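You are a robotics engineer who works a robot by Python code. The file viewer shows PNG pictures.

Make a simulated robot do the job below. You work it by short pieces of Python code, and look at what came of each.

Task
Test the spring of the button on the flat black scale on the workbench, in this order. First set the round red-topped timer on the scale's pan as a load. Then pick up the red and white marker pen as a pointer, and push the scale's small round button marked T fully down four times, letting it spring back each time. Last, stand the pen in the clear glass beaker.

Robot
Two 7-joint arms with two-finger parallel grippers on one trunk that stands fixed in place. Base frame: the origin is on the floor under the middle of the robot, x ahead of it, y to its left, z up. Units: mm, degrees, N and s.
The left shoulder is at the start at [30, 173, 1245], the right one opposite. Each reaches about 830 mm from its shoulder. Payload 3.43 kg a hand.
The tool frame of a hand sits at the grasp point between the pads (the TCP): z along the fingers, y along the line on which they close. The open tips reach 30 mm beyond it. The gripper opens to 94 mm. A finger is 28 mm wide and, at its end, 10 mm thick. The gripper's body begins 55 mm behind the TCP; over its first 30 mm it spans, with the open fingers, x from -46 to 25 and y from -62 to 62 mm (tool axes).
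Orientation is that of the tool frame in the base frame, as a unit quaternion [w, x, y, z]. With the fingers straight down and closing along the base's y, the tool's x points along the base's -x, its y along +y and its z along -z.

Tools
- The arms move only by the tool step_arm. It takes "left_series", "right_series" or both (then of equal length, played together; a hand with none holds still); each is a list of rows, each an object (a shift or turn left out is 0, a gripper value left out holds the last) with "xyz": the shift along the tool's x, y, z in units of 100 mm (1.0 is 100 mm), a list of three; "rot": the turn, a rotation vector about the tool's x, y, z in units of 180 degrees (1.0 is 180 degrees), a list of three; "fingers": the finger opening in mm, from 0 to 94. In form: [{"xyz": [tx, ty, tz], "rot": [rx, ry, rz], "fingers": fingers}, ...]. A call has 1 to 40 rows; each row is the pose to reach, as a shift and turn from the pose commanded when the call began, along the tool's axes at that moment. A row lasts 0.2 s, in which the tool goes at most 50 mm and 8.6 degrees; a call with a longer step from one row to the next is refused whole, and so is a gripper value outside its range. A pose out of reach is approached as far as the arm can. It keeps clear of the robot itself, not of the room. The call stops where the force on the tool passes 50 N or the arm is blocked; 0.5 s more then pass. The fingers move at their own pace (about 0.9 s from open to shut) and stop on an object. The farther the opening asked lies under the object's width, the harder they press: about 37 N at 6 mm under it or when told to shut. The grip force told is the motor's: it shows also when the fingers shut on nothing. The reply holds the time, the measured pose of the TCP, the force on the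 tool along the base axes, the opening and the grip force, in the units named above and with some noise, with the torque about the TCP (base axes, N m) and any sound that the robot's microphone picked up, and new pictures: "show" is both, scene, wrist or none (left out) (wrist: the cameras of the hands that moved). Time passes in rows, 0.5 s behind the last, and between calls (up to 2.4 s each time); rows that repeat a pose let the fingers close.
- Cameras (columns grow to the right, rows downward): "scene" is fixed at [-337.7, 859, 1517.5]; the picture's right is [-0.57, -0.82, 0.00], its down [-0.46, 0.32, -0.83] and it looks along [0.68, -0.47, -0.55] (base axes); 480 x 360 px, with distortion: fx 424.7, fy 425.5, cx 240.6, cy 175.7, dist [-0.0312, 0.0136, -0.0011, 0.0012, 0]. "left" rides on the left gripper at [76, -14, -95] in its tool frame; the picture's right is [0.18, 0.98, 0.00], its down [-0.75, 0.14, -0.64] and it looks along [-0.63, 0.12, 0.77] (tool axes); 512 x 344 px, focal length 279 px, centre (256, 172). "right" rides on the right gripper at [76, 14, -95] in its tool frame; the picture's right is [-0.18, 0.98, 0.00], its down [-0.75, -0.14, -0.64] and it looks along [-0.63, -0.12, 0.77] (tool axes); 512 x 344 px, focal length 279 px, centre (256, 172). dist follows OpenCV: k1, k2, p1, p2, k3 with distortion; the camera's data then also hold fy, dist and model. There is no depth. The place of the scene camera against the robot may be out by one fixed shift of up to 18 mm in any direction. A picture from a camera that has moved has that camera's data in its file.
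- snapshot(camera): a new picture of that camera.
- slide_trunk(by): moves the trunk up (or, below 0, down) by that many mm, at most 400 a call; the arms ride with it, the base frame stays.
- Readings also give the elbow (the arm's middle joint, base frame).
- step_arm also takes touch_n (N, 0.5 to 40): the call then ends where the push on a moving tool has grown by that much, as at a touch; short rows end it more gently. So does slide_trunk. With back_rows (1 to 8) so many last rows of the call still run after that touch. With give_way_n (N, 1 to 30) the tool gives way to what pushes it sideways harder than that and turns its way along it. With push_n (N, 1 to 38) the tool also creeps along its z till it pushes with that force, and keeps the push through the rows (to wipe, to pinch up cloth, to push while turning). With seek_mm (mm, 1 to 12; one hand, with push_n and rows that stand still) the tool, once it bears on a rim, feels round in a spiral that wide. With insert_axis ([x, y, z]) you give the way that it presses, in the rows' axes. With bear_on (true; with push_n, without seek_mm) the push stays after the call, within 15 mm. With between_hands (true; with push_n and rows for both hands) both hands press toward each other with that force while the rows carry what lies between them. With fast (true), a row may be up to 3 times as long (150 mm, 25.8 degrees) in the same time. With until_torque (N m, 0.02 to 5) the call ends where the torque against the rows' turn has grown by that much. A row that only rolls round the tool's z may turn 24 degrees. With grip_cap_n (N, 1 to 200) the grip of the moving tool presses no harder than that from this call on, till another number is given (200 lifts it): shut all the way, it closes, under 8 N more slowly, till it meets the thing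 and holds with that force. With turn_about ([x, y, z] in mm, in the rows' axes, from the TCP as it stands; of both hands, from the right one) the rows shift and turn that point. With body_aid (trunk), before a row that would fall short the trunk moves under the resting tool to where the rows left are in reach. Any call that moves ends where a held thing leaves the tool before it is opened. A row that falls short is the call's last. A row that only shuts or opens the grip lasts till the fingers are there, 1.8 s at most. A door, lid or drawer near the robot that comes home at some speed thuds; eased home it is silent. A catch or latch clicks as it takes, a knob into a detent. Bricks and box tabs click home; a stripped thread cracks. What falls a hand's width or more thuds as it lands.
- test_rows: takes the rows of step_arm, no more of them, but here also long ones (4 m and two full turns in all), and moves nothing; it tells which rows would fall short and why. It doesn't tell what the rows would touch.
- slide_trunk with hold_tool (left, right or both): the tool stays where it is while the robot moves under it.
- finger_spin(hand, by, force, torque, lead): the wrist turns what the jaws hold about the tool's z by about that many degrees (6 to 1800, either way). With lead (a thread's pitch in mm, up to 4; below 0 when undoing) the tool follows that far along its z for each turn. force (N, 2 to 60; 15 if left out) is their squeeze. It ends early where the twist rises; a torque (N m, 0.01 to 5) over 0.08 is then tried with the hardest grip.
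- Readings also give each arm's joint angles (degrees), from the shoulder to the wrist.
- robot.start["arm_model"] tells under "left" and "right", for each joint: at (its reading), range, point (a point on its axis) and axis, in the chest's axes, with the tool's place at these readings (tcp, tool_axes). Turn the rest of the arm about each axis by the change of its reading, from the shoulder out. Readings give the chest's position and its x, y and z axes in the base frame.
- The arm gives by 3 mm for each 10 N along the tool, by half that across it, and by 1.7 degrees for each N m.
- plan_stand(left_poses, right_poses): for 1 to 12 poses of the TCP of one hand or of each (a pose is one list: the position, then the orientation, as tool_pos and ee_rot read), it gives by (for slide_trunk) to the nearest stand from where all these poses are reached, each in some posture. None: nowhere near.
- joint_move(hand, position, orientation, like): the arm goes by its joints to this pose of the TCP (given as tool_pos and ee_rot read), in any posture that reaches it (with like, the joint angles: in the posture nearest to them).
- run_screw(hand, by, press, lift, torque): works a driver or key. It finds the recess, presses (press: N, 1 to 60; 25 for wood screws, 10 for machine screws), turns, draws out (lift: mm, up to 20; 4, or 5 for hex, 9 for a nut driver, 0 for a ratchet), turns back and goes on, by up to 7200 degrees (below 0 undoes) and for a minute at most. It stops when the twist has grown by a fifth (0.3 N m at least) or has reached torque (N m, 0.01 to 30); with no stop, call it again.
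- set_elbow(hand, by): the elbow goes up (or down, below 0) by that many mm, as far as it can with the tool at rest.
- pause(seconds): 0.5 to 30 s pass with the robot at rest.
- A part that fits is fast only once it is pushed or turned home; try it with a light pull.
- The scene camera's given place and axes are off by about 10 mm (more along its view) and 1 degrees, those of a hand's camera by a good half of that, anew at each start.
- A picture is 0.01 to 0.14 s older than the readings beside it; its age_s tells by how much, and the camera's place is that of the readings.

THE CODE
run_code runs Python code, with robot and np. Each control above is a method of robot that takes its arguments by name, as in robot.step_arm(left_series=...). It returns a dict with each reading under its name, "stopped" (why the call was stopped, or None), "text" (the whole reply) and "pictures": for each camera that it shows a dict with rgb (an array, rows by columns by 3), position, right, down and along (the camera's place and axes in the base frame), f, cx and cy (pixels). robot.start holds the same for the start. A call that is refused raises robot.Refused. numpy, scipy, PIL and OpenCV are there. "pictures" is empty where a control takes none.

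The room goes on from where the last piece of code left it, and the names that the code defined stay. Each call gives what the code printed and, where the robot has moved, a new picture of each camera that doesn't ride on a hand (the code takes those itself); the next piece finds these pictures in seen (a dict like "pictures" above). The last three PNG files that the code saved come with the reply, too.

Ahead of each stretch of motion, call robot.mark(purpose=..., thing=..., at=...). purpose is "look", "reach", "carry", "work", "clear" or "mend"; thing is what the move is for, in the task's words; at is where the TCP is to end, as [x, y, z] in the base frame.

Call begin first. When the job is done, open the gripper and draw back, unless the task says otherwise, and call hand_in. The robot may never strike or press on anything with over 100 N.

Request:
begin()

```text
The code runs in /workdir/runs/start0.
clock: 0.0
left_tool_pos: [351.5, 482.9, 1215.1]
left_ee_rot: [0.001, 0.0, 1.0, -0.001]
left_ft_force: [0.2, 0.0, -0.4]
left_moment: [-0.01, -0.02, 0.0]
left_opening: 93.9
left_finger_force: 0.1
left_joint angles: [33.7, 11.4, -2.3, 92.8, -17.3, 64.8, -30.0]
left_elbow: [110.7, 332.3, 1516.1]
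right_tool_pos: [424.9, 64.5, 1220.9]
right_ee_rot: [0.0, 0.0, 1.0, 0.0]
right_ft_force: [0.3, 0.4, -0.2]
right_moment: [-0.02, -0.01, -0.04]
right_opening: 93.9
right_finger_force: 0.0
right_joint angles: [-29.3, 38.0, 9.7, 88.3, -23.4, 68.7, 49.0]
right_elbow: [224.5, -144.4, 1503.8]
trunk travel left (down, up): [-362.0, 48.0]
chest position: [-0.2, -0.8, 1245.2]
chest axes: [[1.0, 0.0, 0.0], [0.0, 1.0, 0.0], [0.0, 0.0, 1.0]]
at 0 s; pictures: scene
```

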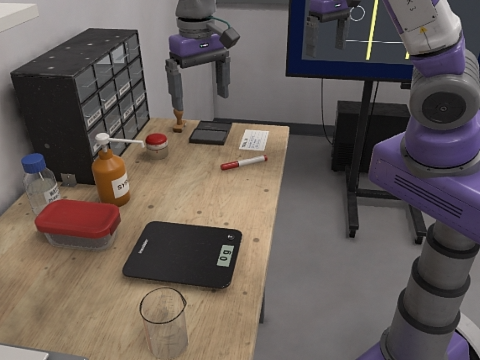

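```python
from PIL import Image
import cv2, os
print(os.getcwd())
print({k:(v if k not in('pictures',) else list(v.keys())) for k,v in robot.start.items()})
P={}
for c in ['scene','left','right']:
    r=robot.snapshot(camera=c)
    p=r['pictures'][c]; P[c]=p
    print({k:v for k,v in p.items() if k!='rgb'})
    im=Image.fromarray(p['rgb']); im=im.resize((im.width*3,im.height*3),Image.LANCZOS); im.save(f'{c}0.png')
```

```text
/workdir/runs/start0
{'stopped': None, 'text': 'clock: 0.0\nleft_tool_pos: [351.5, 482.9, 1215.1]\nleft_ee_rot: [0.001, 0.0, 1.0, -0.001]\nleft_ft_force: [0.2, 0.0, -0.4]\nleft_moment: [-0.01, -0.02, 0.0]\nleft_opening: 93.9\nleft_finger_force: 0.1\nleft_joint angles: [33.7, 11.4, -2.3, 92.8, -17.3, 64.8, -30.0]\nleft_elbow: [110.7, 332.3, 1516.1]\nright_tool_pos: [424.9, 64.5, 1220.9]\nright_ee_rot: [0.0, 0.0, 1.0, 0.0]\nright_ft_force: [0.3, 0.4, -0.2]\nright_moment: [-0.02, -0.01, -0.04]\nright_opening: 93.9\nright_finger_force: 0.0\nright_joint angles: [-29.3, 38.0, 9.7, 88.3, -23.4, 68.7, 49.0]\nright_elbow: [224.5, -144.4, 1503.8]\ntrunk travel left (down, up): [-362.0, 48.0]\nchest position: [-0.2, -0.8, 1245.2]\nchest axes: [[1.0, 0.0, 0.0], [0.0, 1.0, 0.0], [0.0, 0.0, 1.0]]', 'clock': 0.0, 'left_tool_pos': [351.5, 482.9, 1215.1], 'left_ee_rot': [0.001, 0.0, 1.0, -0.001], 'left_ft_force': [0.2, 0.0, -0.4], 'left_moment': [-0.01, -0.02, 0.0], 'left_opening': 93.9, 'left_finger_force': 0.1, 'left_joint angles': [33.7, 11.4, -2.3, 92.8, -17.3, 64.8, -30.0], 'left_elbow': [110.7, 332.3, 1516.1], 'right_tool_pos': [424.9, 64.5, 1220.9], 'right_ee_rot': [0.0, 0.0, 1.0, 0.0], 'right_ft_force': [0.3, 0.4, -0.2], 'right_moment': [-0.02, -0.01, -0.04], 'right_opening': 93.9, 'right_finger_force': 0.0, 'right_joint angles': [-29.3, 38.0, 9.7, 88.3, -23.4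, 68.7, 49.0], 'right_elbow': [224.5, -144.4, 1503.8], 'trunk travel left (down, up)': [-362.0, 48.0], 'chest position': [-0.2, -0.8, 1245.2], 'chest axes': [[1.0, 0.0, 0.0], [0.0, 1.0, 0.0], [0.0, 0.0, 1.0]], 'pictures': ['scene', 'right', 'left'], 'arm_model': {'left': {'at': [33.7, 11.37, -2.34, 92.78, -17.35, 64.82, -30.04], 'range': [[-129.0, 129.0], [-84.0, 118.0], [-147.0, 147.0], [2.0, 147.0], [-164.0, 164.0], [-115.0, 115.0], [-172.0, 172.0]], 'point': [[30.0, 119.2, -148.5], [30.0, 173.4, 0.0], [45.9, 215.9, 85.5], [111.0, 331.8, 271.2], [192.8, 391.3, 261.4], [351.3, 483.0, 175.3], [351.3, 483.0, 105.3]], 'axis': [[0.0, 0.3429, 0.9394], [-0.5549, 0.7815, -0.2853], [-0.164, -0.4389, -0.8835], [-0.5877, 0.7628, -0.2699], [-0.7835, -0.4531, 0.4254], [-0.5007, 0.8657, 0.0], [-0.0001, -0.0001, 1.0]], 'slides': [False, False, False, False, False, False, False], 'tcp': [351.3, 483.0, -29.7], 'tool_axes': [[-1.0, 0.0, -0.0001], [0.0, 1.0, 0.0001], [0.0001, 0.0001, -1.0]]}, 'right': {'at': [-29.29, 38.01, 9.7, 88.25, -23.4, 68.67, 49.01], 'range': [[-129.0, 129.0], [-84.0, 118.0], [-147.0, 147.0], [2.0, 147.0], [-164.0, 164.0], [-115.0, 115.0], [-172.0, 172.0]], 'point': [[30.0, -119.2, -148.5], [30.0, -173.4, 0.0], [82.0, -172.2, 81.6], [224.3, -144.4, 258.1], [300.9, -77.7, 253.8], [424.5, 64.6, 180.2], [424.5, 64.6, 110.2]], 'axis': [[0.0, 0.3429, -0.9394], [-0.4892, 0.8193, 0.2991], [0.5371, 0.0128, 0.8434], [-0.598, 0.711, 0.37], [0.611, 0.7031, -0.3637], [-0.7548, 0.6559, 0.0], [0.0, 0.0, -1.0]], 'slides': [False, False, False, False, False, False, False], 'tcp': [424.5, 64.6, -24.8], 'tool_axes': [[-1.0, 0.0001, 0.0], [0.0001, 1.0, 0.0], [0.0, 0.0, -1.0]]}}}
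{'position': array([-337.7,  859. , 1517.5]), 'right': array([-0.5687, -0.8225,  0.    ]), 'down': array([-0.4563,  0.3155, -0.832 ]), 'along': array([ 0.6843, -0.4732, -0.5548]), 'f': 424.7, 'cx': 240.6, 'cy': 175.7, 'fy': 425.5, 'dist': array([-0.0312,  0.0136, -0.0011,  0.0012,  0.    ]), 'model': 'radial', 'age_s': 0.08}
{'position': array([ 274.6,  468.8, 1309.7]), 'right': array([-1.848e-01,  9.828e-01, -3.000e-04]), 'down': array([0.7536, 0.1418, 0.6418]), 'along': array([ 0.6307,  0.1183, -0.7669]), 'f': 278.6, 'cx': 256.0, 'cy': 172.0, 'age_s': 0.09}
{'position': array([ 350.3,   78.3, 1314.2]), 'right': array([0.1865, 0.9825, 0.0011]), 'down': array([ 0.7535, -0.1437,  0.6416]), 'along': array([ 0.6306, -0.1188, -0.7671]), 'f': 278.6, 'cx': 256.0, 'cy': 172.0, 'age_s': 0.085}
at 0 s; pictures: scene0.png, left0.png, right0.png
```

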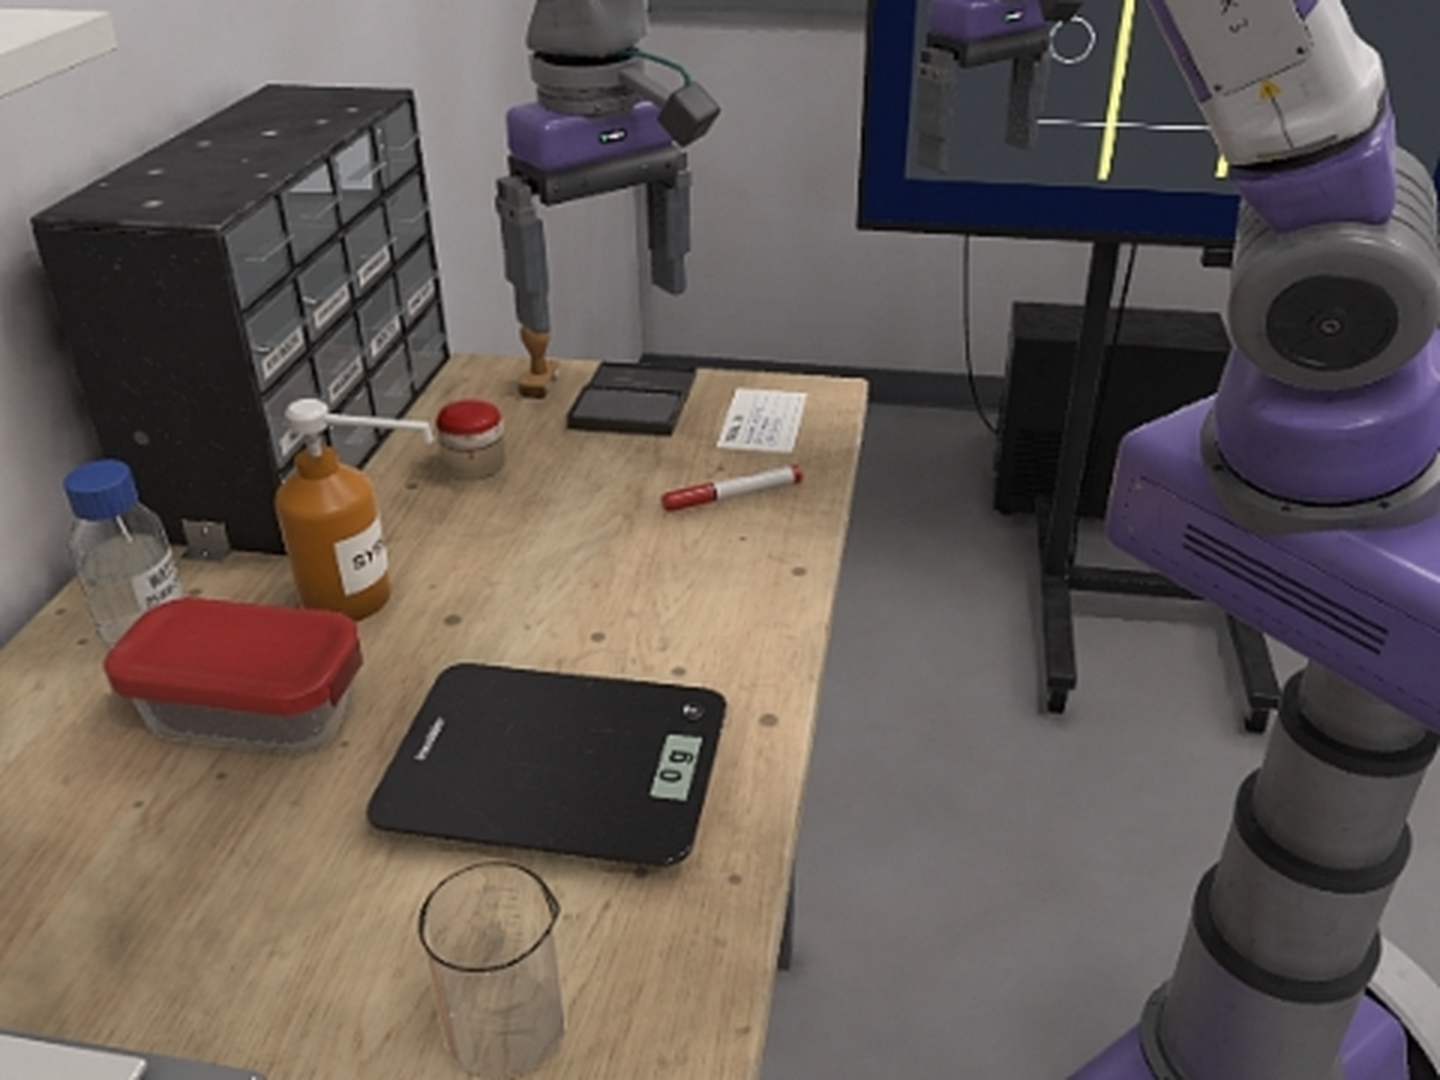

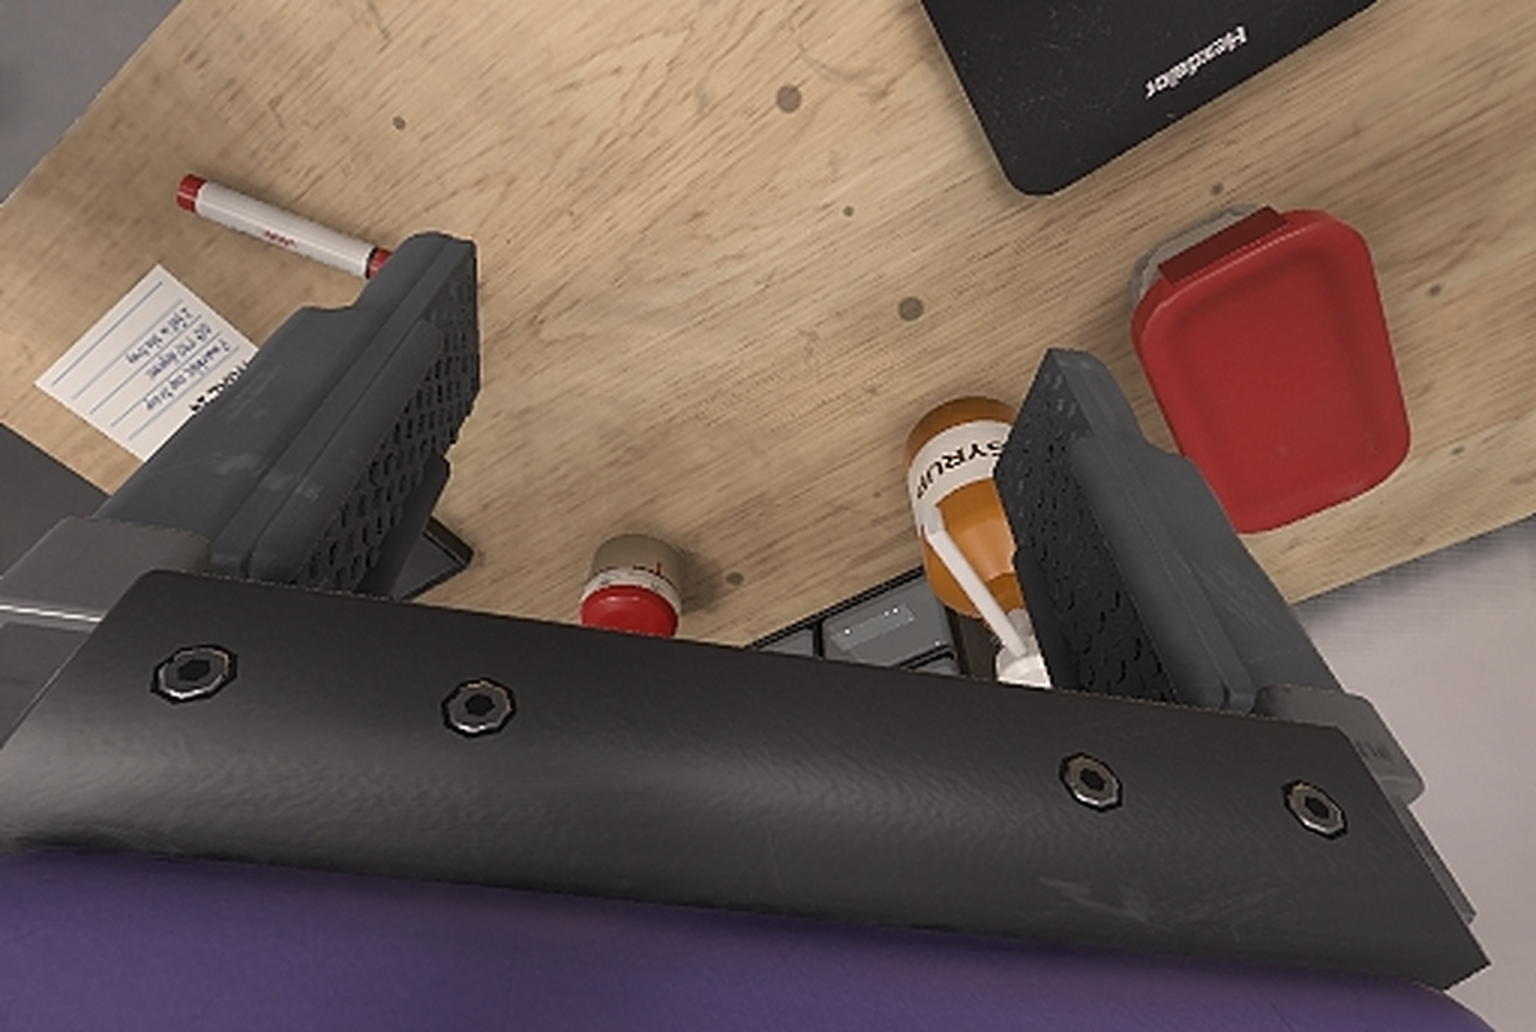

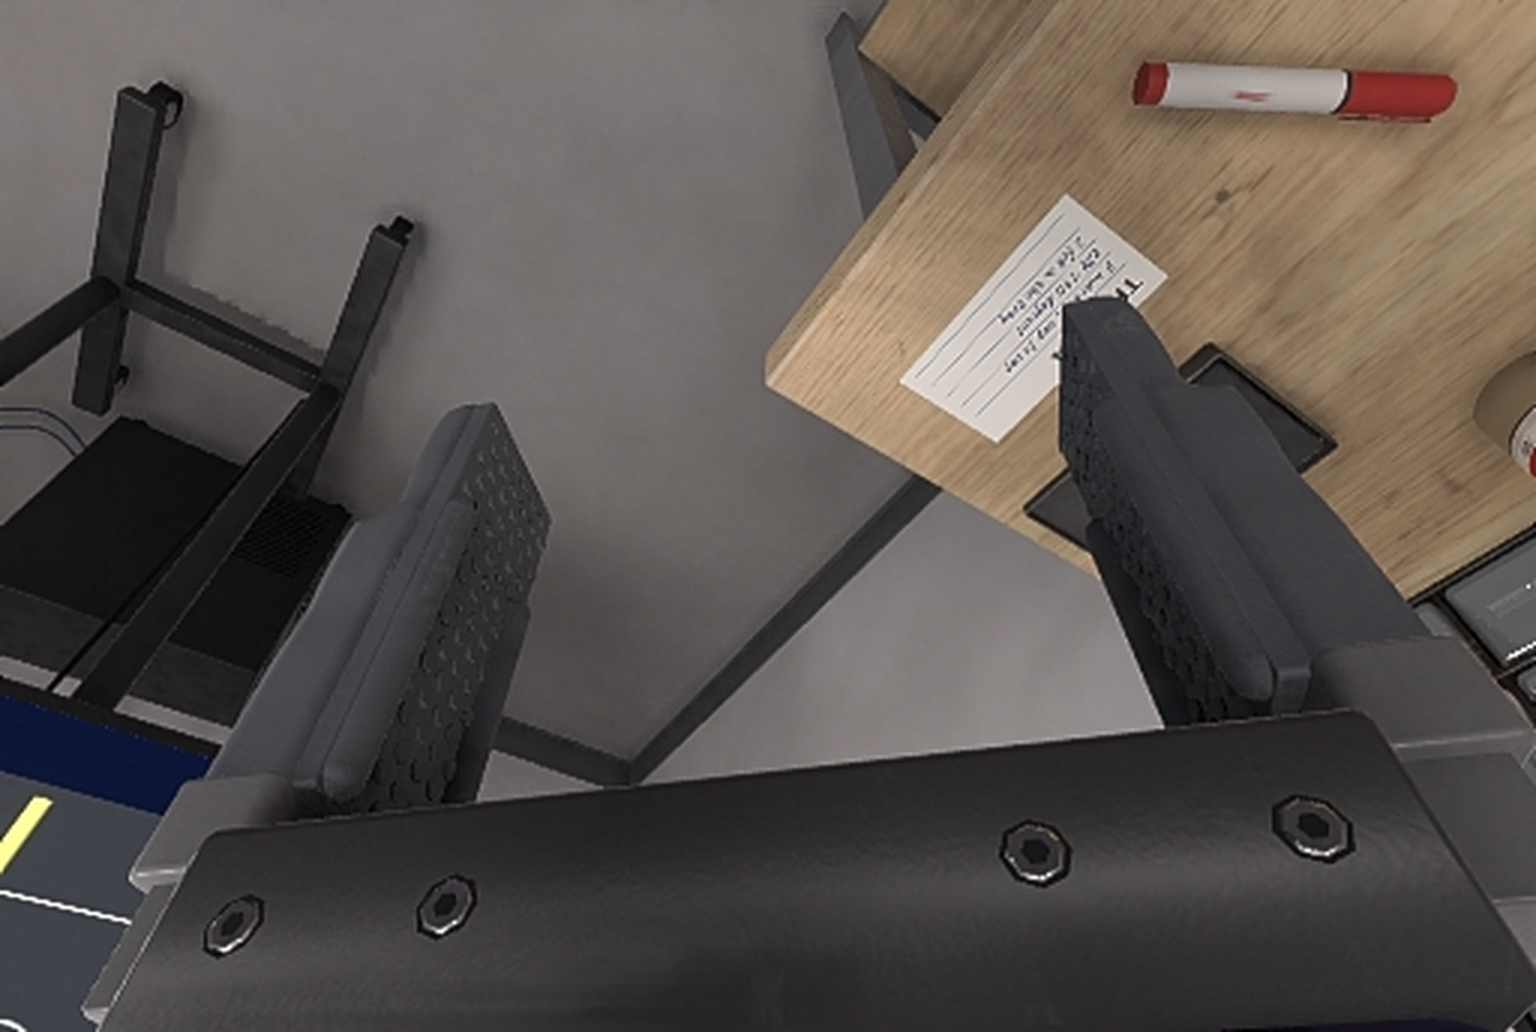

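```python
from scipy.spatial.transform import Rotation as Rot, Slerp
from scipy.optimize import least_squares
np.set_printoptions(precision=2,suppress=True,linewidth=150)
def ray(p,u,v,s=1):
    u=(u+0.5)/s-0.5; v=(v+0.5)/s-0.5
    if 'dist' in p:
        K=np.array([[p['f'],0,p['cx']],[0,p['fy'],p['cy']],[0,0,1]])
        x,y=cv2.undistortPoints(np.array([[[u,v]]],float),K,np.array(p['dist']))[0,0]
    else:
        x=(u-p['cx'])/p['f']; y=(v-p['cy'])/p['f']
    d=np.array(p['along'])+x*np.array(p['right'])+y*np.array(p['down'])
    return np.array(p['position'],float),d/np.linalg.norm(d)
def proj(p,X,s=1):
    X=np.atleast_2d(X).astype(float)-p['position']
    c=np.stack([X@p['right'],X@p['down'],X@p['along']],1)
    if 'dist' in p:
        K=np.array([[p['f'],0,p['cx']],[0,p['fy'],p['cy']],[0,0,1]])
        uv=cv2.projectPoints(c,np.zeros(3),np.zeros(3),K,np.array(p['dist']))[0][:,0]
    else:
        uv=c[:,:2]/c[:,2:]*p['f']+[p['cx'],p['cy']]
    return (uv+0.5)*s-0.5
def tri(rs):
    A=np.zeros((3,3));b=np.zeros(3)
    for o,d in rs:
        M=np.eye(3)-np.outer(d,d);A+=M;b+=M@o
    X=np.linalg.solve(A,b)
    return X,np.array([np.linalg.norm(np.cross(X-o,d)) for o,d in rs])
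def onz(p,u,v,z,s=1):
    o,d=ray(p,u,v,s);return o+d*(z-o[2])/d[2]
def crop(p,box,s,name):
    im=Image.fromarray(p['rgb']).crop(box); im=im.resize((im.width*s,im.height*s),Image.BICUBIC); im.save(name)
F={'c1':dict(scene=(795,451),left=(160,265),right=(1066,195)),
'c2':dict(scene=(806,394),left=(35,383),right=(901,381)),
'c3':dict(scene=(737,389),right=(997,442)),
'c4':dict(scene=(717,449),right=(1167,277)),
'k1':dict(scene=(453,620),left=(911,308)),
'k2':dict(scene=(598,637),left=(789,99)),
'k3':dict(scene=(743,539),left=(399,123)),
'k4':dict(scene=(412,485),left=(735,579)),
'k5':dict(scene=(343,743),left=(1217,189)),
'k6':dict(scene=(221,776),left=(1435,290)),
'tcorner':dict(scene=(866,380),right=(768,383)),
'penend':dict(scene=(799,473),left=(186,192),right=(1143,84)),
'penring':dict(scene=(716,491),left=(371,263),right=(1344,92)),
'pencap':dict(scene=(665,502),right=(1454,95)),
'timertop':dict(scene=(469,412),left=(629,612)),
'pump':dict(scene=(431,430),left=(932,522)),
}
for k,f in F.items():
    print(k,*tri([ray(P[c],*uv,3) for c,uv in f.items()]))
crop(P['scene'],(110,205,260,360),7,'a.png')
crop(P['scene'],(130,105,300,185),8,'b.png')
crop(P['left'],(170,160,260,220),12,'c.png')
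```

```text
c1 [510.61 192.12 893.86] [5.7  2.92 8.5 ]
c2 [601.49 103.82 892.01] [5.05 5.46 8.45]
c3 [658.69 157.97 889.3 ] [7.13 7.13]
c4 [567.42 247.5  888.9 ] [7.95 7.95]
k1 [457.81 578.8  888.09] [4.51 4.51]
k2 [369.21 493.75 888.61] [3.09 3.09]
k3 [415.62 316.88 887.12] [0.36 0.36]
k4 [682.14 518.76 881.71] [4.7 4.7]
k5 [367.65 705.72 891.8 ] [5.24 5.24]
k6 [370.97 798.15 923.93] [22.67 22.67]
tcorner [597.26  28.21 885.14] [4.5 4.5]
penend [464.27 221.67 902.45] [5.06 3.53 7.96]
penring [481.69 306.15 906.2 ] [7.9 2.7 9.9]
pencap [493.5  355.51 905.59] [8.68 8.68]
timertop [671.33 452.86 941.49] [0.15 0.15]
pump [ 469.52  568.96 1055.59] [4.29 4.29]
at 0 s; pictures: a.png, b.png, c.png
```

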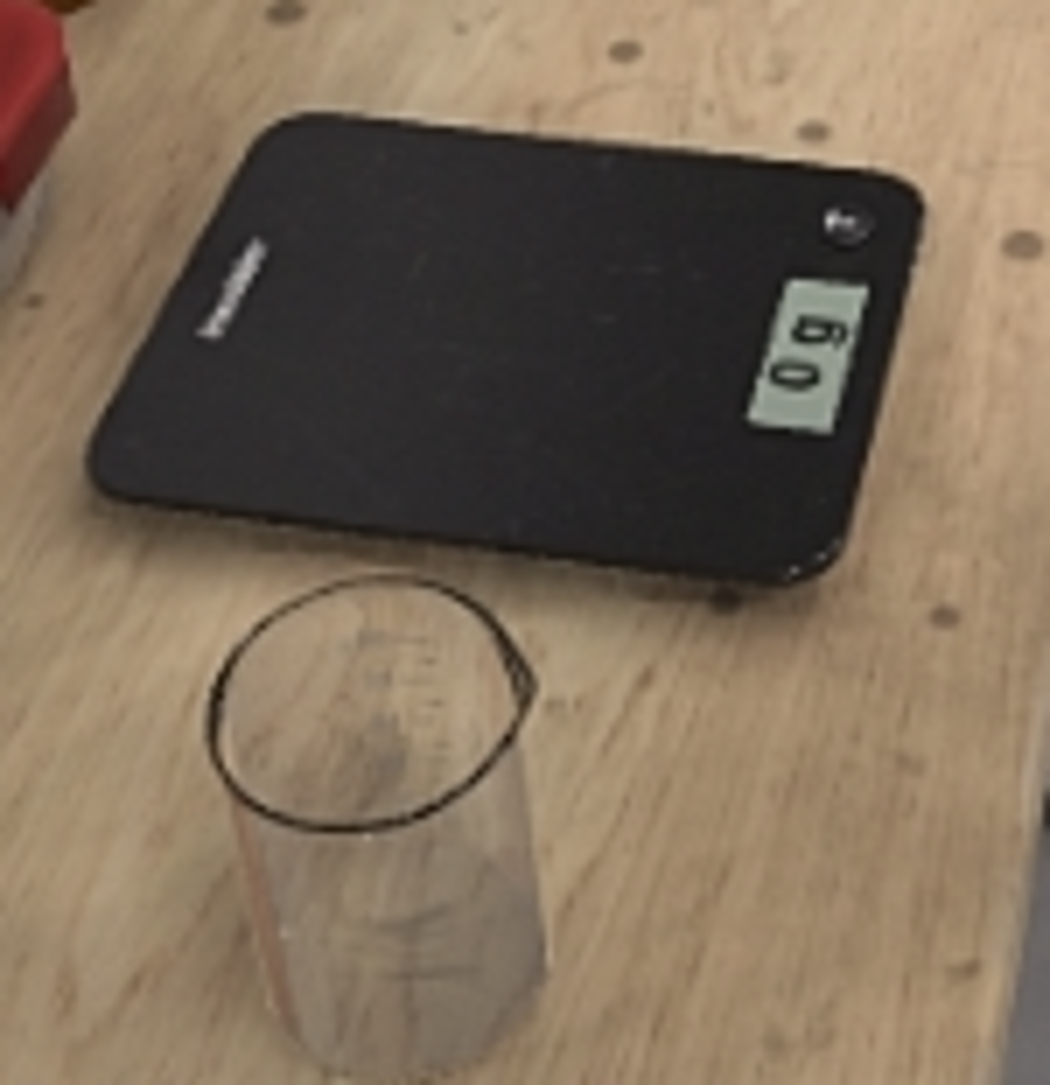

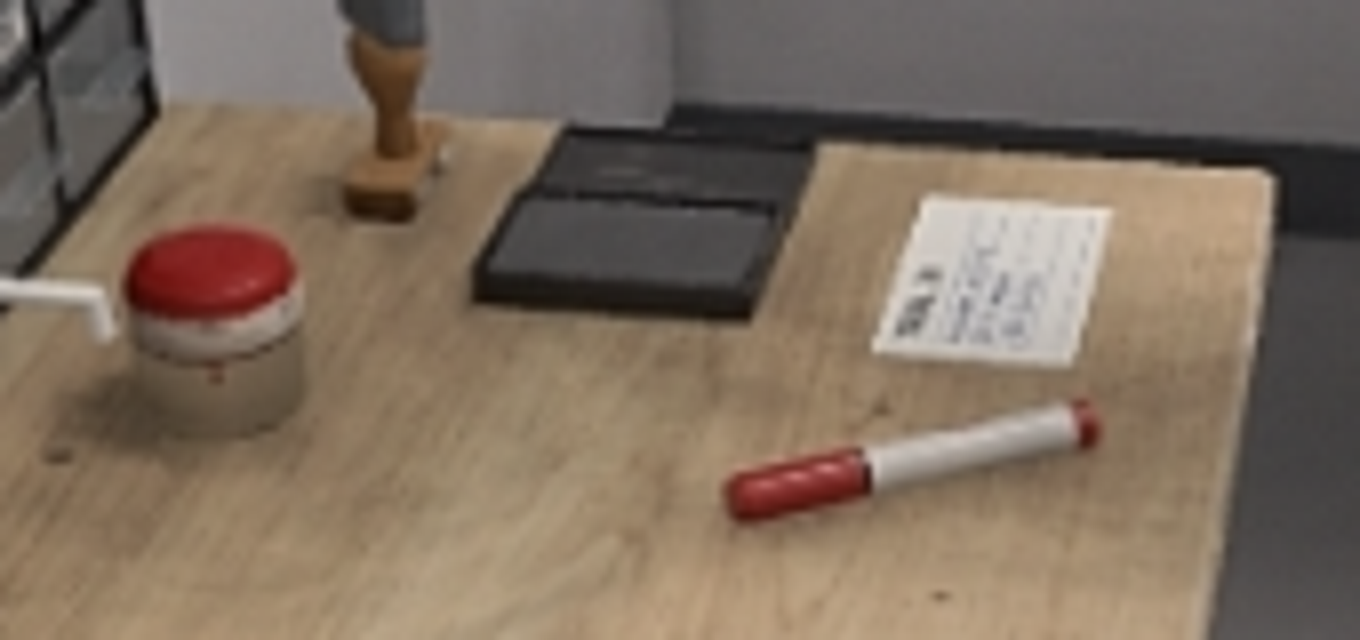

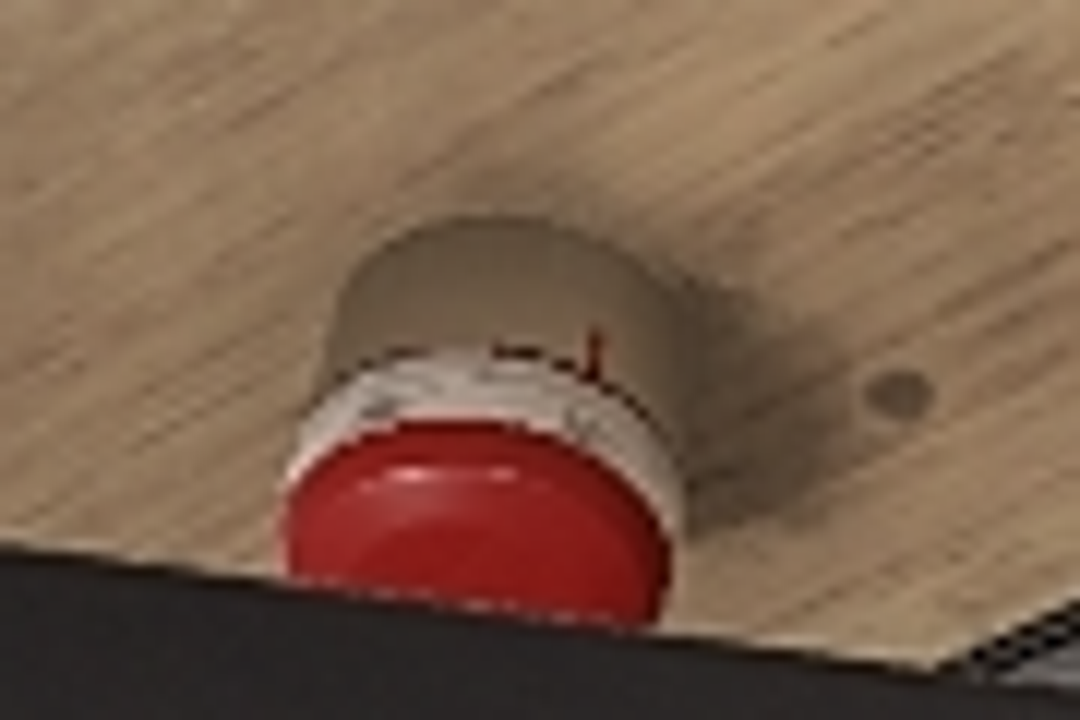

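```python
def avgshot(c,n=6):
    ps=[];rs=[]
    for i in range(n):
        r=robot.snapshot(camera=c); ps.append(r['pictures'][c]); rs.append(r)
    p=dict(ps[0]); p['rgb']=np.mean([q['rgb'].astype(float) for q in ps],0).round().astype(np.uint8)
    for k in ['position','right','down','along']: p[k]=np.mean([q[k] for q in ps],0)
    p['rs']=[{k:v for k,v in r.items() if k!='pictures'} for r in rs]
    p['all_pos']=np.array([q['position'] for q in ps])
    return p
for c in ['scene','left','right']:
    P[c]=avgshot(c); print(P[c]['all_pos'])
print(P['left']['rs'][0]); print(P['left']['rs'][-1])
def gcrop(p,box,s,name,gamma=0.6,grid=10,pts=None):
    from PIL import ImageDraw
    a=(255*(p['rgb']/255.)**gamma).astype(np.uint8)
    im=Image.fromarray(a).crop(box); im=im.resize((im.width*s,im.height*s),Image.BICUBIC)
    d=ImageDraw.Draw(im)
    if grid:
        for u in range(-(-box[0]//grid)*grid,box[2],grid):
            x=(u-box[0]+0.5)*s; d.line([x,0,x,8],fill='yellow'); d.text((x+2,8),str(u),fill='yellow')
        for v in range(-(-box[1]//grid)*grid,box[3],grid):
            y=(v-box[1]+0.5)*s; d.line([0,y,8,y],fill='yellow'); d.text((10,y-5),str(v),fill='yellow')
    if pts is not None:
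        for u,v in pts:
            x=(u-box[0]+0.5)*s;y=(v-box[1]+0.5)*s; d.ellipse([x-1.5,y-1.5,x+1.5,y+1.5],fill='cyan')
    im.save(name)
gcrop(P['left'],(100,60,400,200),5,'a.png')
gcrop(P['right'],(110,80,430,220),5,'b.png')
gcrop(P['scene'],(150,0,370,125),7,'c.png')
for c in ['left','right']:
    T=np.array(robot.start[c+'_tool_pos'])
    X=T+np.array([[-10,-47,-30],[10,-47,-30],[-10,47,-30],[10,47,-30]])
    print(proj(P[c],X),proj(P['scene'],X))
```

```text
[[-337.7  859.  1517.5]
 [-337.7  859.  1517.5]
 [-337.7  859.  1517.5]
 [-337.7  859.  1517.5]
 [-337.7  859.  1517.5]
 [-337.7  859.  1517.5]]
[[ 274.6  468.8 1309.7]
 [ 274.6  468.8 1309.7]
 [ 274.6  468.8 1309.7]
 [ 274.6  468.8 1309.7]
 [ 274.6  468.8 1309.7]
 [ 274.6  468.8 1309.7]]
[[ 350.3   78.3 1314.2]
 [ 350.3   78.3 1314.2]
 [ 350.3   78.3 1314.2]
 [ 350.3   78.3 1314.2]
 [ 350.3   78.3 1314.2]
 [ 350.3   78.3 1314.2]]
{'stopped': None, 'text': 'taken', 'taken': ''}
{'stopped': None, 'text': 'taken', 'taken': ''}
[[163.05 100.78]
 [164.02 135.58]
 [347.71 131.86]
 [333.83 161.72]] [[221.51  92.18]
 [216.22  89.02]
 [179.73 103.26]
 [174.88  99.75]]
[[162.53 129.59]
 [176.82 160.1 ]
 [350.43  97.35]
 [349.38 133.04]] [[342.85  44.96]
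 [337.25  43.07]
 [316.05  51.32]
 [310.55  49.27]]
at 0 s; pictures: a.png, b.png, c.png
```

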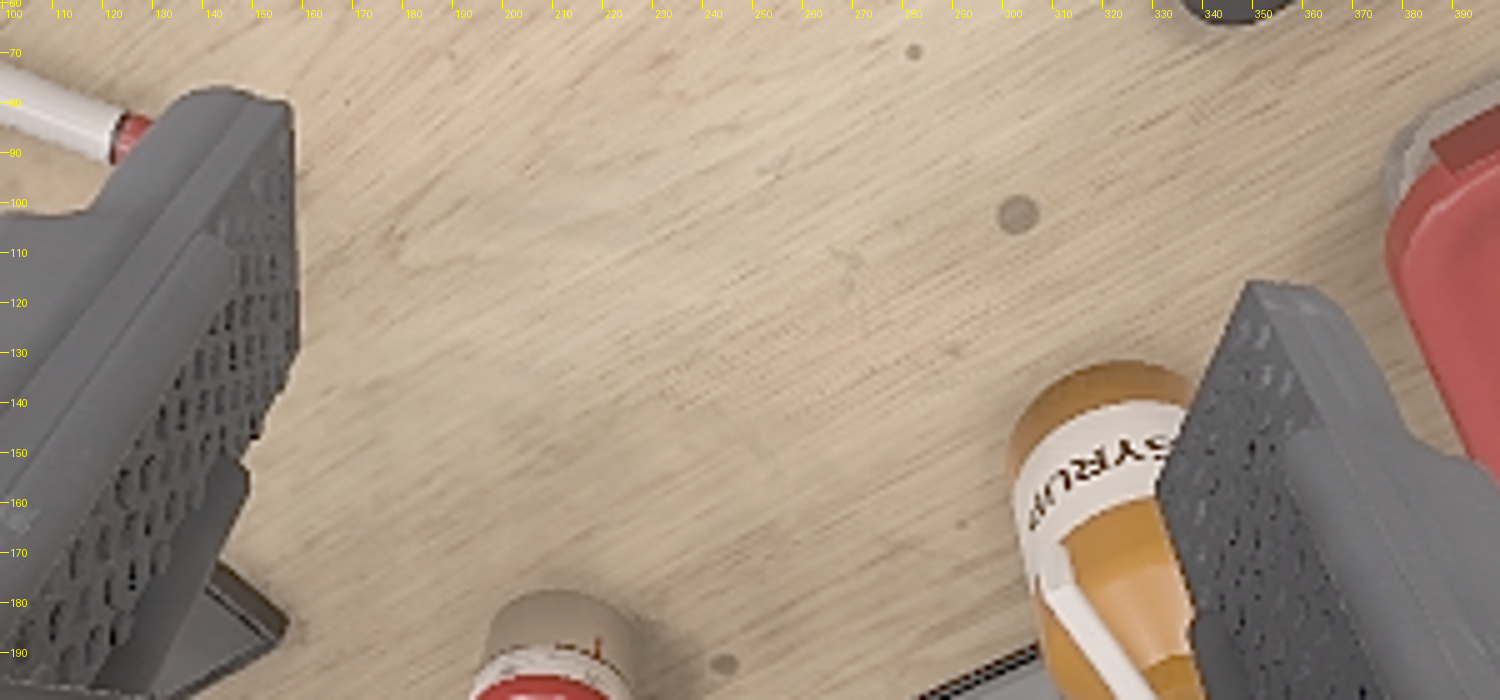

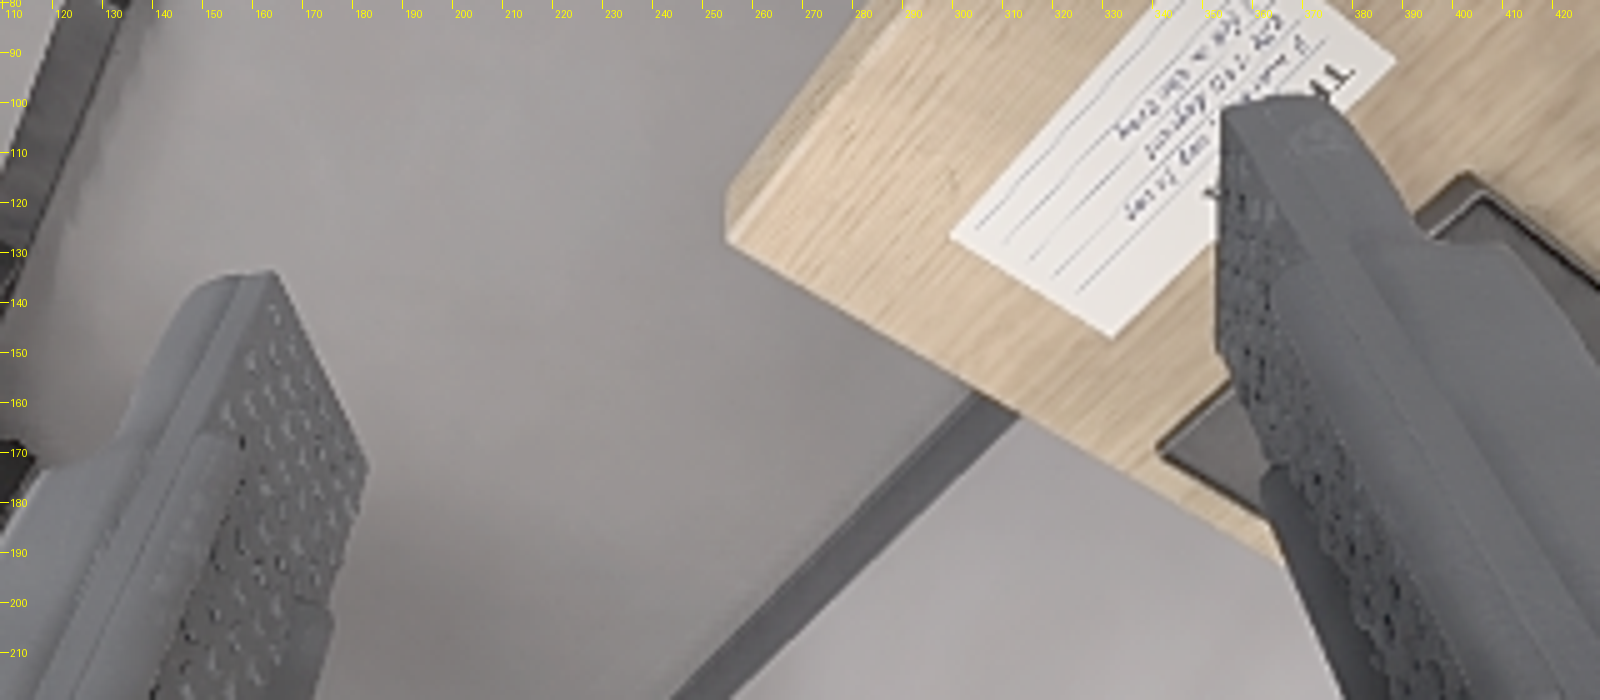

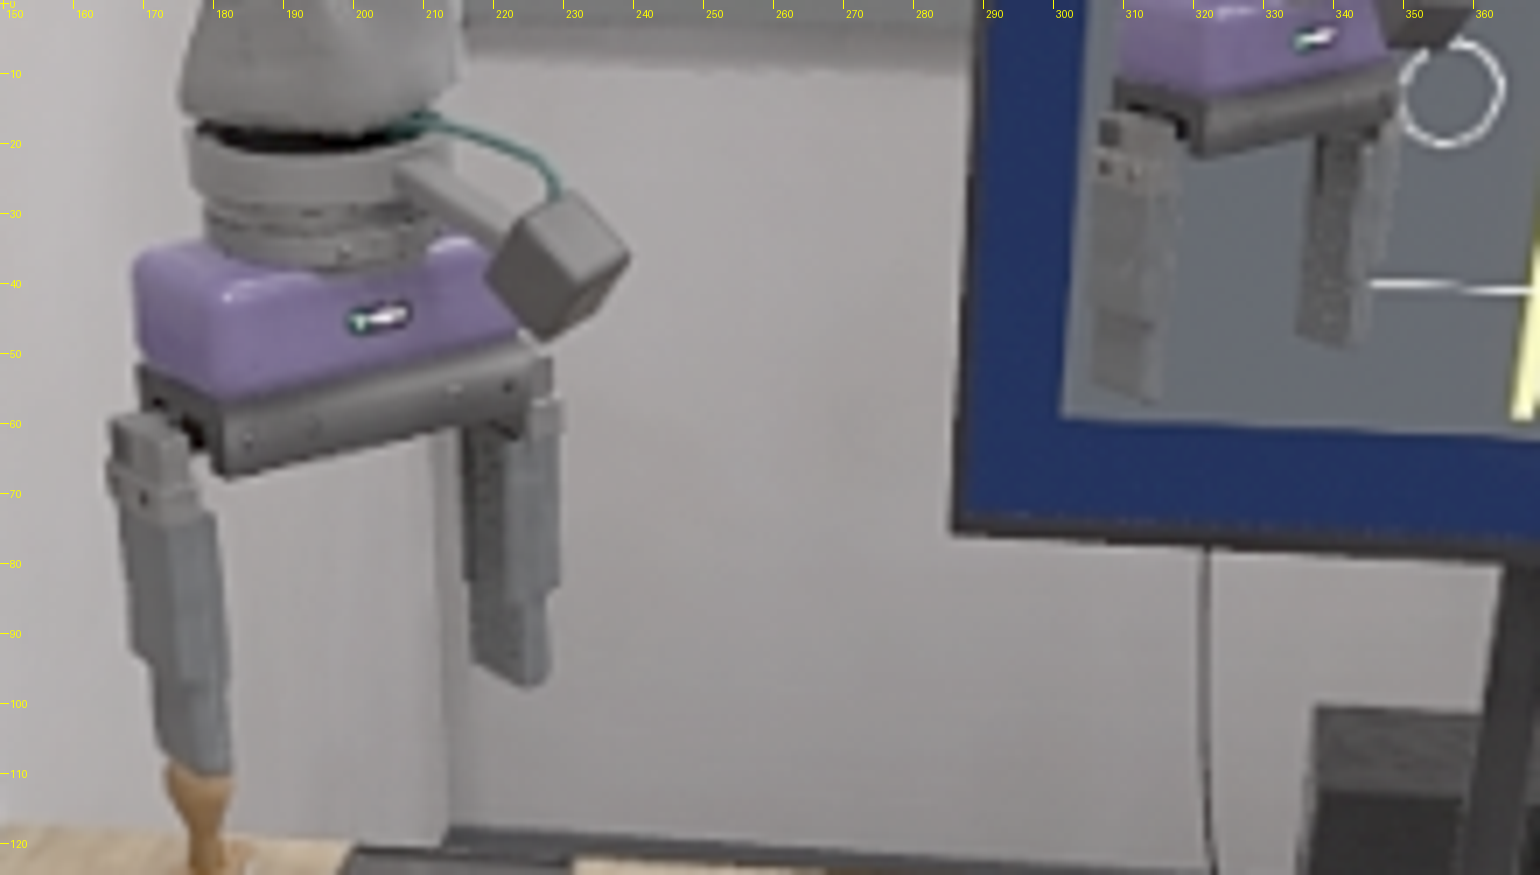

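```python
def q2R(q): return Rot.from_quat([q[1],q[2],q[3],q[0]]).as_matrix()
def R2q(R):
    q=Rot.from_matrix(R).as_quat(); return [q[3],q[0],q[1],q[2]]
def ortho(M):
    u,s,v=np.linalg.svd(M);return u@v
R0=np.diag([-1.,1,-1])
NOM={'scene':(np.array([-337.7,859,1517.5]),ortho(np.stack([P['scene'][k] for k in('right','down','along')],1))),
'left':(np.array([76,-14,-95.]),ortho(np.array([[.185,.9827,0],[-.7535,.1425,-.6417],[-.6307,.1185,.767]]).T)),
'right':(np.array([76,14,-95.]),ortho(np.array([[-.185,.9827,0],[-.7535,-.1425,-.6417],[-.6307,-.1185,.767]]).T))}
V={'s':dict(cam='scene',T=np.zeros(3),R=np.eye(3),p=P['scene']),
'l0':dict(cam='left',T=np.array([351.2,482.9,1215.1]),R=R0,p=P['left']),
'r0':dict(cam='right',T=np.array([425.2,64.5,1220.3]),R=R0,p=P['right'])}
ERR={c:np.zeros(6) for c in NOM}
def cam(v,E=None):
    v=V[v] if isinstance(v,str) else v
    e=(E or ERR)[v['cam']]; t,M=NOM[v['cam']]
    M=v['R']@M@Rot.from_rotvec(np.radians(e[3:])).as_matrix()
    p=dict(v['p']); p['position']=v['T']+v['R']@(t+e[:3]); p['right'],p['down'],p['along']=M.T
    return p
def s3(uv,s=3,o=(0,0)): return (np.array(uv)+0.5)/s-0.5+o
nm={'scene':'s','left':'l0','right':'r0'}
OBS={k:{nm[c]:s3(uv) for c,uv in f.items()} for k,f in F.items() if k not in('k6','timertop','pencap','penend')}
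FLAT={'c1','c2','c3','c4','k1','k2','k3','k4','k5','tcorner'}
TOOLOBS=[ # view, hand view, kind, sx, sy, uv, sigma
('l0','l0','tip',1,-1,(157.6,80),1),('l0','l0','tip',-1,-1,(159.5,129.3),1),('l0','l0','tip',1,1,(349.2,115.6),1),('l0','l0','tip',-1,1,(330.5,157),1),
('r0','r0','tip',1,-1,(164.2,133.6),1),('r0','r0','tip',-1,-1,(183.4,173),1),('r0','r0','tip',1,1,(353.8,101.2),1),('r0','r0','tip',-1,1,(352.7,149.5),1),
('s','l0','tip',-1,-1,(216.7,93.6),1),('s','l0','tip',1,-1,(224.3,97.9),1),('s','l0','tip',1,1,(182.6,109.6),1),
('s','r0','tip',-1,-1,(334.7,47),1),('s','r0','tip',1,-1,(342.3,49.7),1),('s','r0','tip',1,1,(315.5,56.3),1)]
for v,L in [('l0',[(194,673),(478,707),(1091,782),(1315,808)]),('r0',[(233,925),(447,906),(1035,853),(1313,828)])]:
    for (i,sy),uv in zip([(1,-1),(0,-1),(0,1),(1,1)],L): TOOLOBS.append((v,v,'screw',i,sy,s3(uv),0.6))
PRI={}
def BA(verbose=True):
    global ERR,PT,ZT
    keys=list(OBS)
    X0=[tri([ray(cam(v),*uv) for v,uv in OBS[k].items()])[0] for k in keys]
    x0=np.r_[ERR['scene'],ERR['left'],ERR['right'],888,13.5,30,22,-62,20,42,np.ravel(X0)]
    def res(x,rep=False):
        E={'scene':x[:6],'left':x[6:12],'right':x[12:18]}
        zt,w,zf,xs,zs,y1,y2=x[18:25]; X=x[25:].reshape(-1,3)
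        C={v:cam(v,E) for v in V}
        r=[x[:3]/12,x[3:6]/0.8,x[6:9]/5,x[9:12]/.6,x[12:15]/5,x[15:18]/.6,[(w-14)/1,(zf-30)/.5]]
        if 'zt' in PRI: r.append([(zt-PRI['zt'][0])/PRI['zt'][1]])
        for v,h,kind,a,b,uv,sg in TOOLOBS:
            q=np.array([a*w,b*47,zf]) if kind=='tip' else np.array([xs,b*(y1,y2)[a],zs])
            d=proj(C[v],V[h]['T']+V[h]['R']@q)[0]-uv; r.append(d/sg)
            if rep and np.abs(d).max()>1.2: print(v,h,kind,a,b,d)
        for k,Xk in zip(keys,X):
            ds=[]
            for v,uv in OBS[k].items():
                d=proj(C[v],Xk)[0]-uv; r.append(d/(0.6 if v=='s' else 1.0)); ds.append(np.linalg.norm(d))
            if k in FLAT: r.append([(Xk[2]-zt)/0.3])
            if k in PRI: r.append([(Xk[2]-PRI[k][0])/PRI[k][1]])
            if rep: print(k,Xk,list(OBS[k]),np.array(ds))
        return np.concatenate(r)
    s=least_squares(res,x0,loss='soft_l1',f_scale=1.5)
    x=s.x; ERR={'scene':x[:6],'left':x[6:12],'right':x[12:18]}; ZT=x[18]; PT=dict(zip(keys,x[25:].reshape(-1,3)))
    if verbose: res(x,True)
    sd=np.sqrt(np.diag(np.linalg.inv(s.jac.T@s.jac)))
    print(ERR,x[18:25],'sd',sd[:19])
BA()
```

```text
c1 [511.58 191.51 898.88] ['s', 'l0', 'r0'] [0.96 0.74 0.17]
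c2 [600.61 103.4  898.88] ['s', 'l0', 'r0'] [0.31 0.47 0.21]
c3 [653.65 156.49 898.87] ['s', 'r0'] [0.19 0.17]
c4 [564.07 245.06 898.83] ['s', 'r0'] [0.52 0.34]
k1 [460.87 579.39 898.86] ['s', 'l0'] [0.05 0.11]
k2 [373.21 495.29 898.86] ['s', 'l0'] [0.24 0.33]
k3 [417.46 320.38 898.86] ['s', 'l0'] [0.08 0.08]
k4 [676.28 520.18 898.86] ['s', 'l0'] [0.17 0.3 ]
k5 [373.93 706.34 898.86] ['s', 'l0'] [0.14 0.3 ]
tcorner [588.56  30.01 898.85] ['s', 'r0'] [0.31 0.46]
penring [482.99 305.21 911.45] ['s', 'l0', 'r0'] [0.63 0.31 0.45]
pump [ 470.45  569.55 1066.48] ['s', 'l0'] [0.02 0.03]
{'scene': array([-1.34,  9.62,  7.2 ,  0.38,  0.16,  0.8 ]), 'left': array([-5.08,  3.62, -1.15,  0.26, -0.35, -0.36]), 'right': array([ 3.6 , -0.54,  3.98, -0.12, -0.27, -0.05])} [898.86  13.52  29.99  24.65 -62.91  20.85  38.04] sd [5.81 3.24 5.24 0.26 0.27 0.23 0.8  0.41 0.81 0.33 0.18 0.11 0.81 0.55 0.86 0.36 0.21 0.14 2.57]
at 0 s; pictures: none, as the robot has not moved
```

```python
S,L0,Rr=cam('s'),cam('l0'),cam('r0')
def T2(**f): return tri([ray(cam(v),*uv,3) for v,uv in f.items()])
print('timertop',T2(s=(469,412),l0=(629,615)))
print('penend',T2(s=(799,473),l0=(186,192),r0=(1143,84)),'cap',T2(s=(665,502),r0=(1454,95)))
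print('logo',T2(s=(429,739),l0=(1197,62)))
for n,uv,z in [('cabFL',(285,552),ZT),('cabFR',(449,356),ZT),('stamp',(535,390),ZT),('syrup',(347,595),ZT),('beaker',(512,1035),ZT),('btn',(693,711),ZT+20),('sc1',(449,660),ZT+18),('sc2',(731,690),ZT+18),('sc3',(685,866),ZT+18),('sc4',(360,825),ZT+18),('edge',(762,1079),ZT),('box1',(362,615),ZT+60),('box2',(325,705),ZT+60),('pad',(569,428),ZT),('pad',(672,434),ZT)]:
    print(n,onz(S,*uv,z,3))
print('cab L',onz(L0,745,647,ZT,3),onz(L0,920,570,ZT,3))
for z in [1150,1180,1200,1220]: print(z,onz(S,222,232,z,3),onz(S,412,91,z,3))
def circ(c,r,z,n=48):
    t=np.linspace(0,2*np.pi,n,endpoint=False); return np.c_[c[0]+r*np.cos(t),c[1]+r*np.sin(t),np.full(n,z)]
c=(664,454)
X=np.r_[circ(c,30,ZT),circ(c,30,ZT+28),circ(c,27,ZT+50)]
gcrop(L0,(180,165,250,220),14,'a.png',pts=proj(L0,X))
gcrop(S,(135,122,185,168),16,'b.png',pts=proj(S,X))
gcrop(Rr,(470,110,512,170),12,'c.png',pts=proj(Rr,X))
```

```text
timertop (array([661.77, 456.65, 961.34]), array([3.36, 3.36]))
penend (array([465.1 , 220.64, 908.25]), array([0.3 , 0.43, 0.36])) cap (array([493.35, 352.83, 911.42]), array([0.43, 0.43]))
logo (array([323.07, 660.32, 916.31]), array([0.19, 0.19]))
cabFL [637.99 657.49 898.86]
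cabFR [915.08 370.82 898.86]
stamp [781.99 331.96 898.86]
syrup [544.5  636.77 898.86]
beaker [ 90.07 718.28 898.86]
btn [236.76 495.46 918.86]
sc1 [394.01 611.54 916.86]
sc2 [241.36 458.94 916.86]
sc3 [122.44 579.05 916.86]
sc4 [273.26 731.06 916.86]
edge [-13.11 620.41 898.86]
box1 [429.31 659.29 958.86]
box2 [348.57 718.16 958.86]
pad [686.25 344.14 898.86]
pad [613.5  266.33 898.86]
cab L [742.47 538.28 898.86] [642.85 641.14 898.86]
1150 [ 749.58  622.82 1150.  ] [1077.05  307.16 1150.  ]
1180 [ 662.42  642.5  1180.  ] [ 963.67  352.11 1180.  ]
1200 [ 604.31  655.62 1200.  ] [ 888.09  382.08 1200.  ]
1220 [ 546.21  668.74 1220.  ] [ 812.5   412.05 1220.  ]
at 0 s; pictures: a.png, b.png, c.png
```

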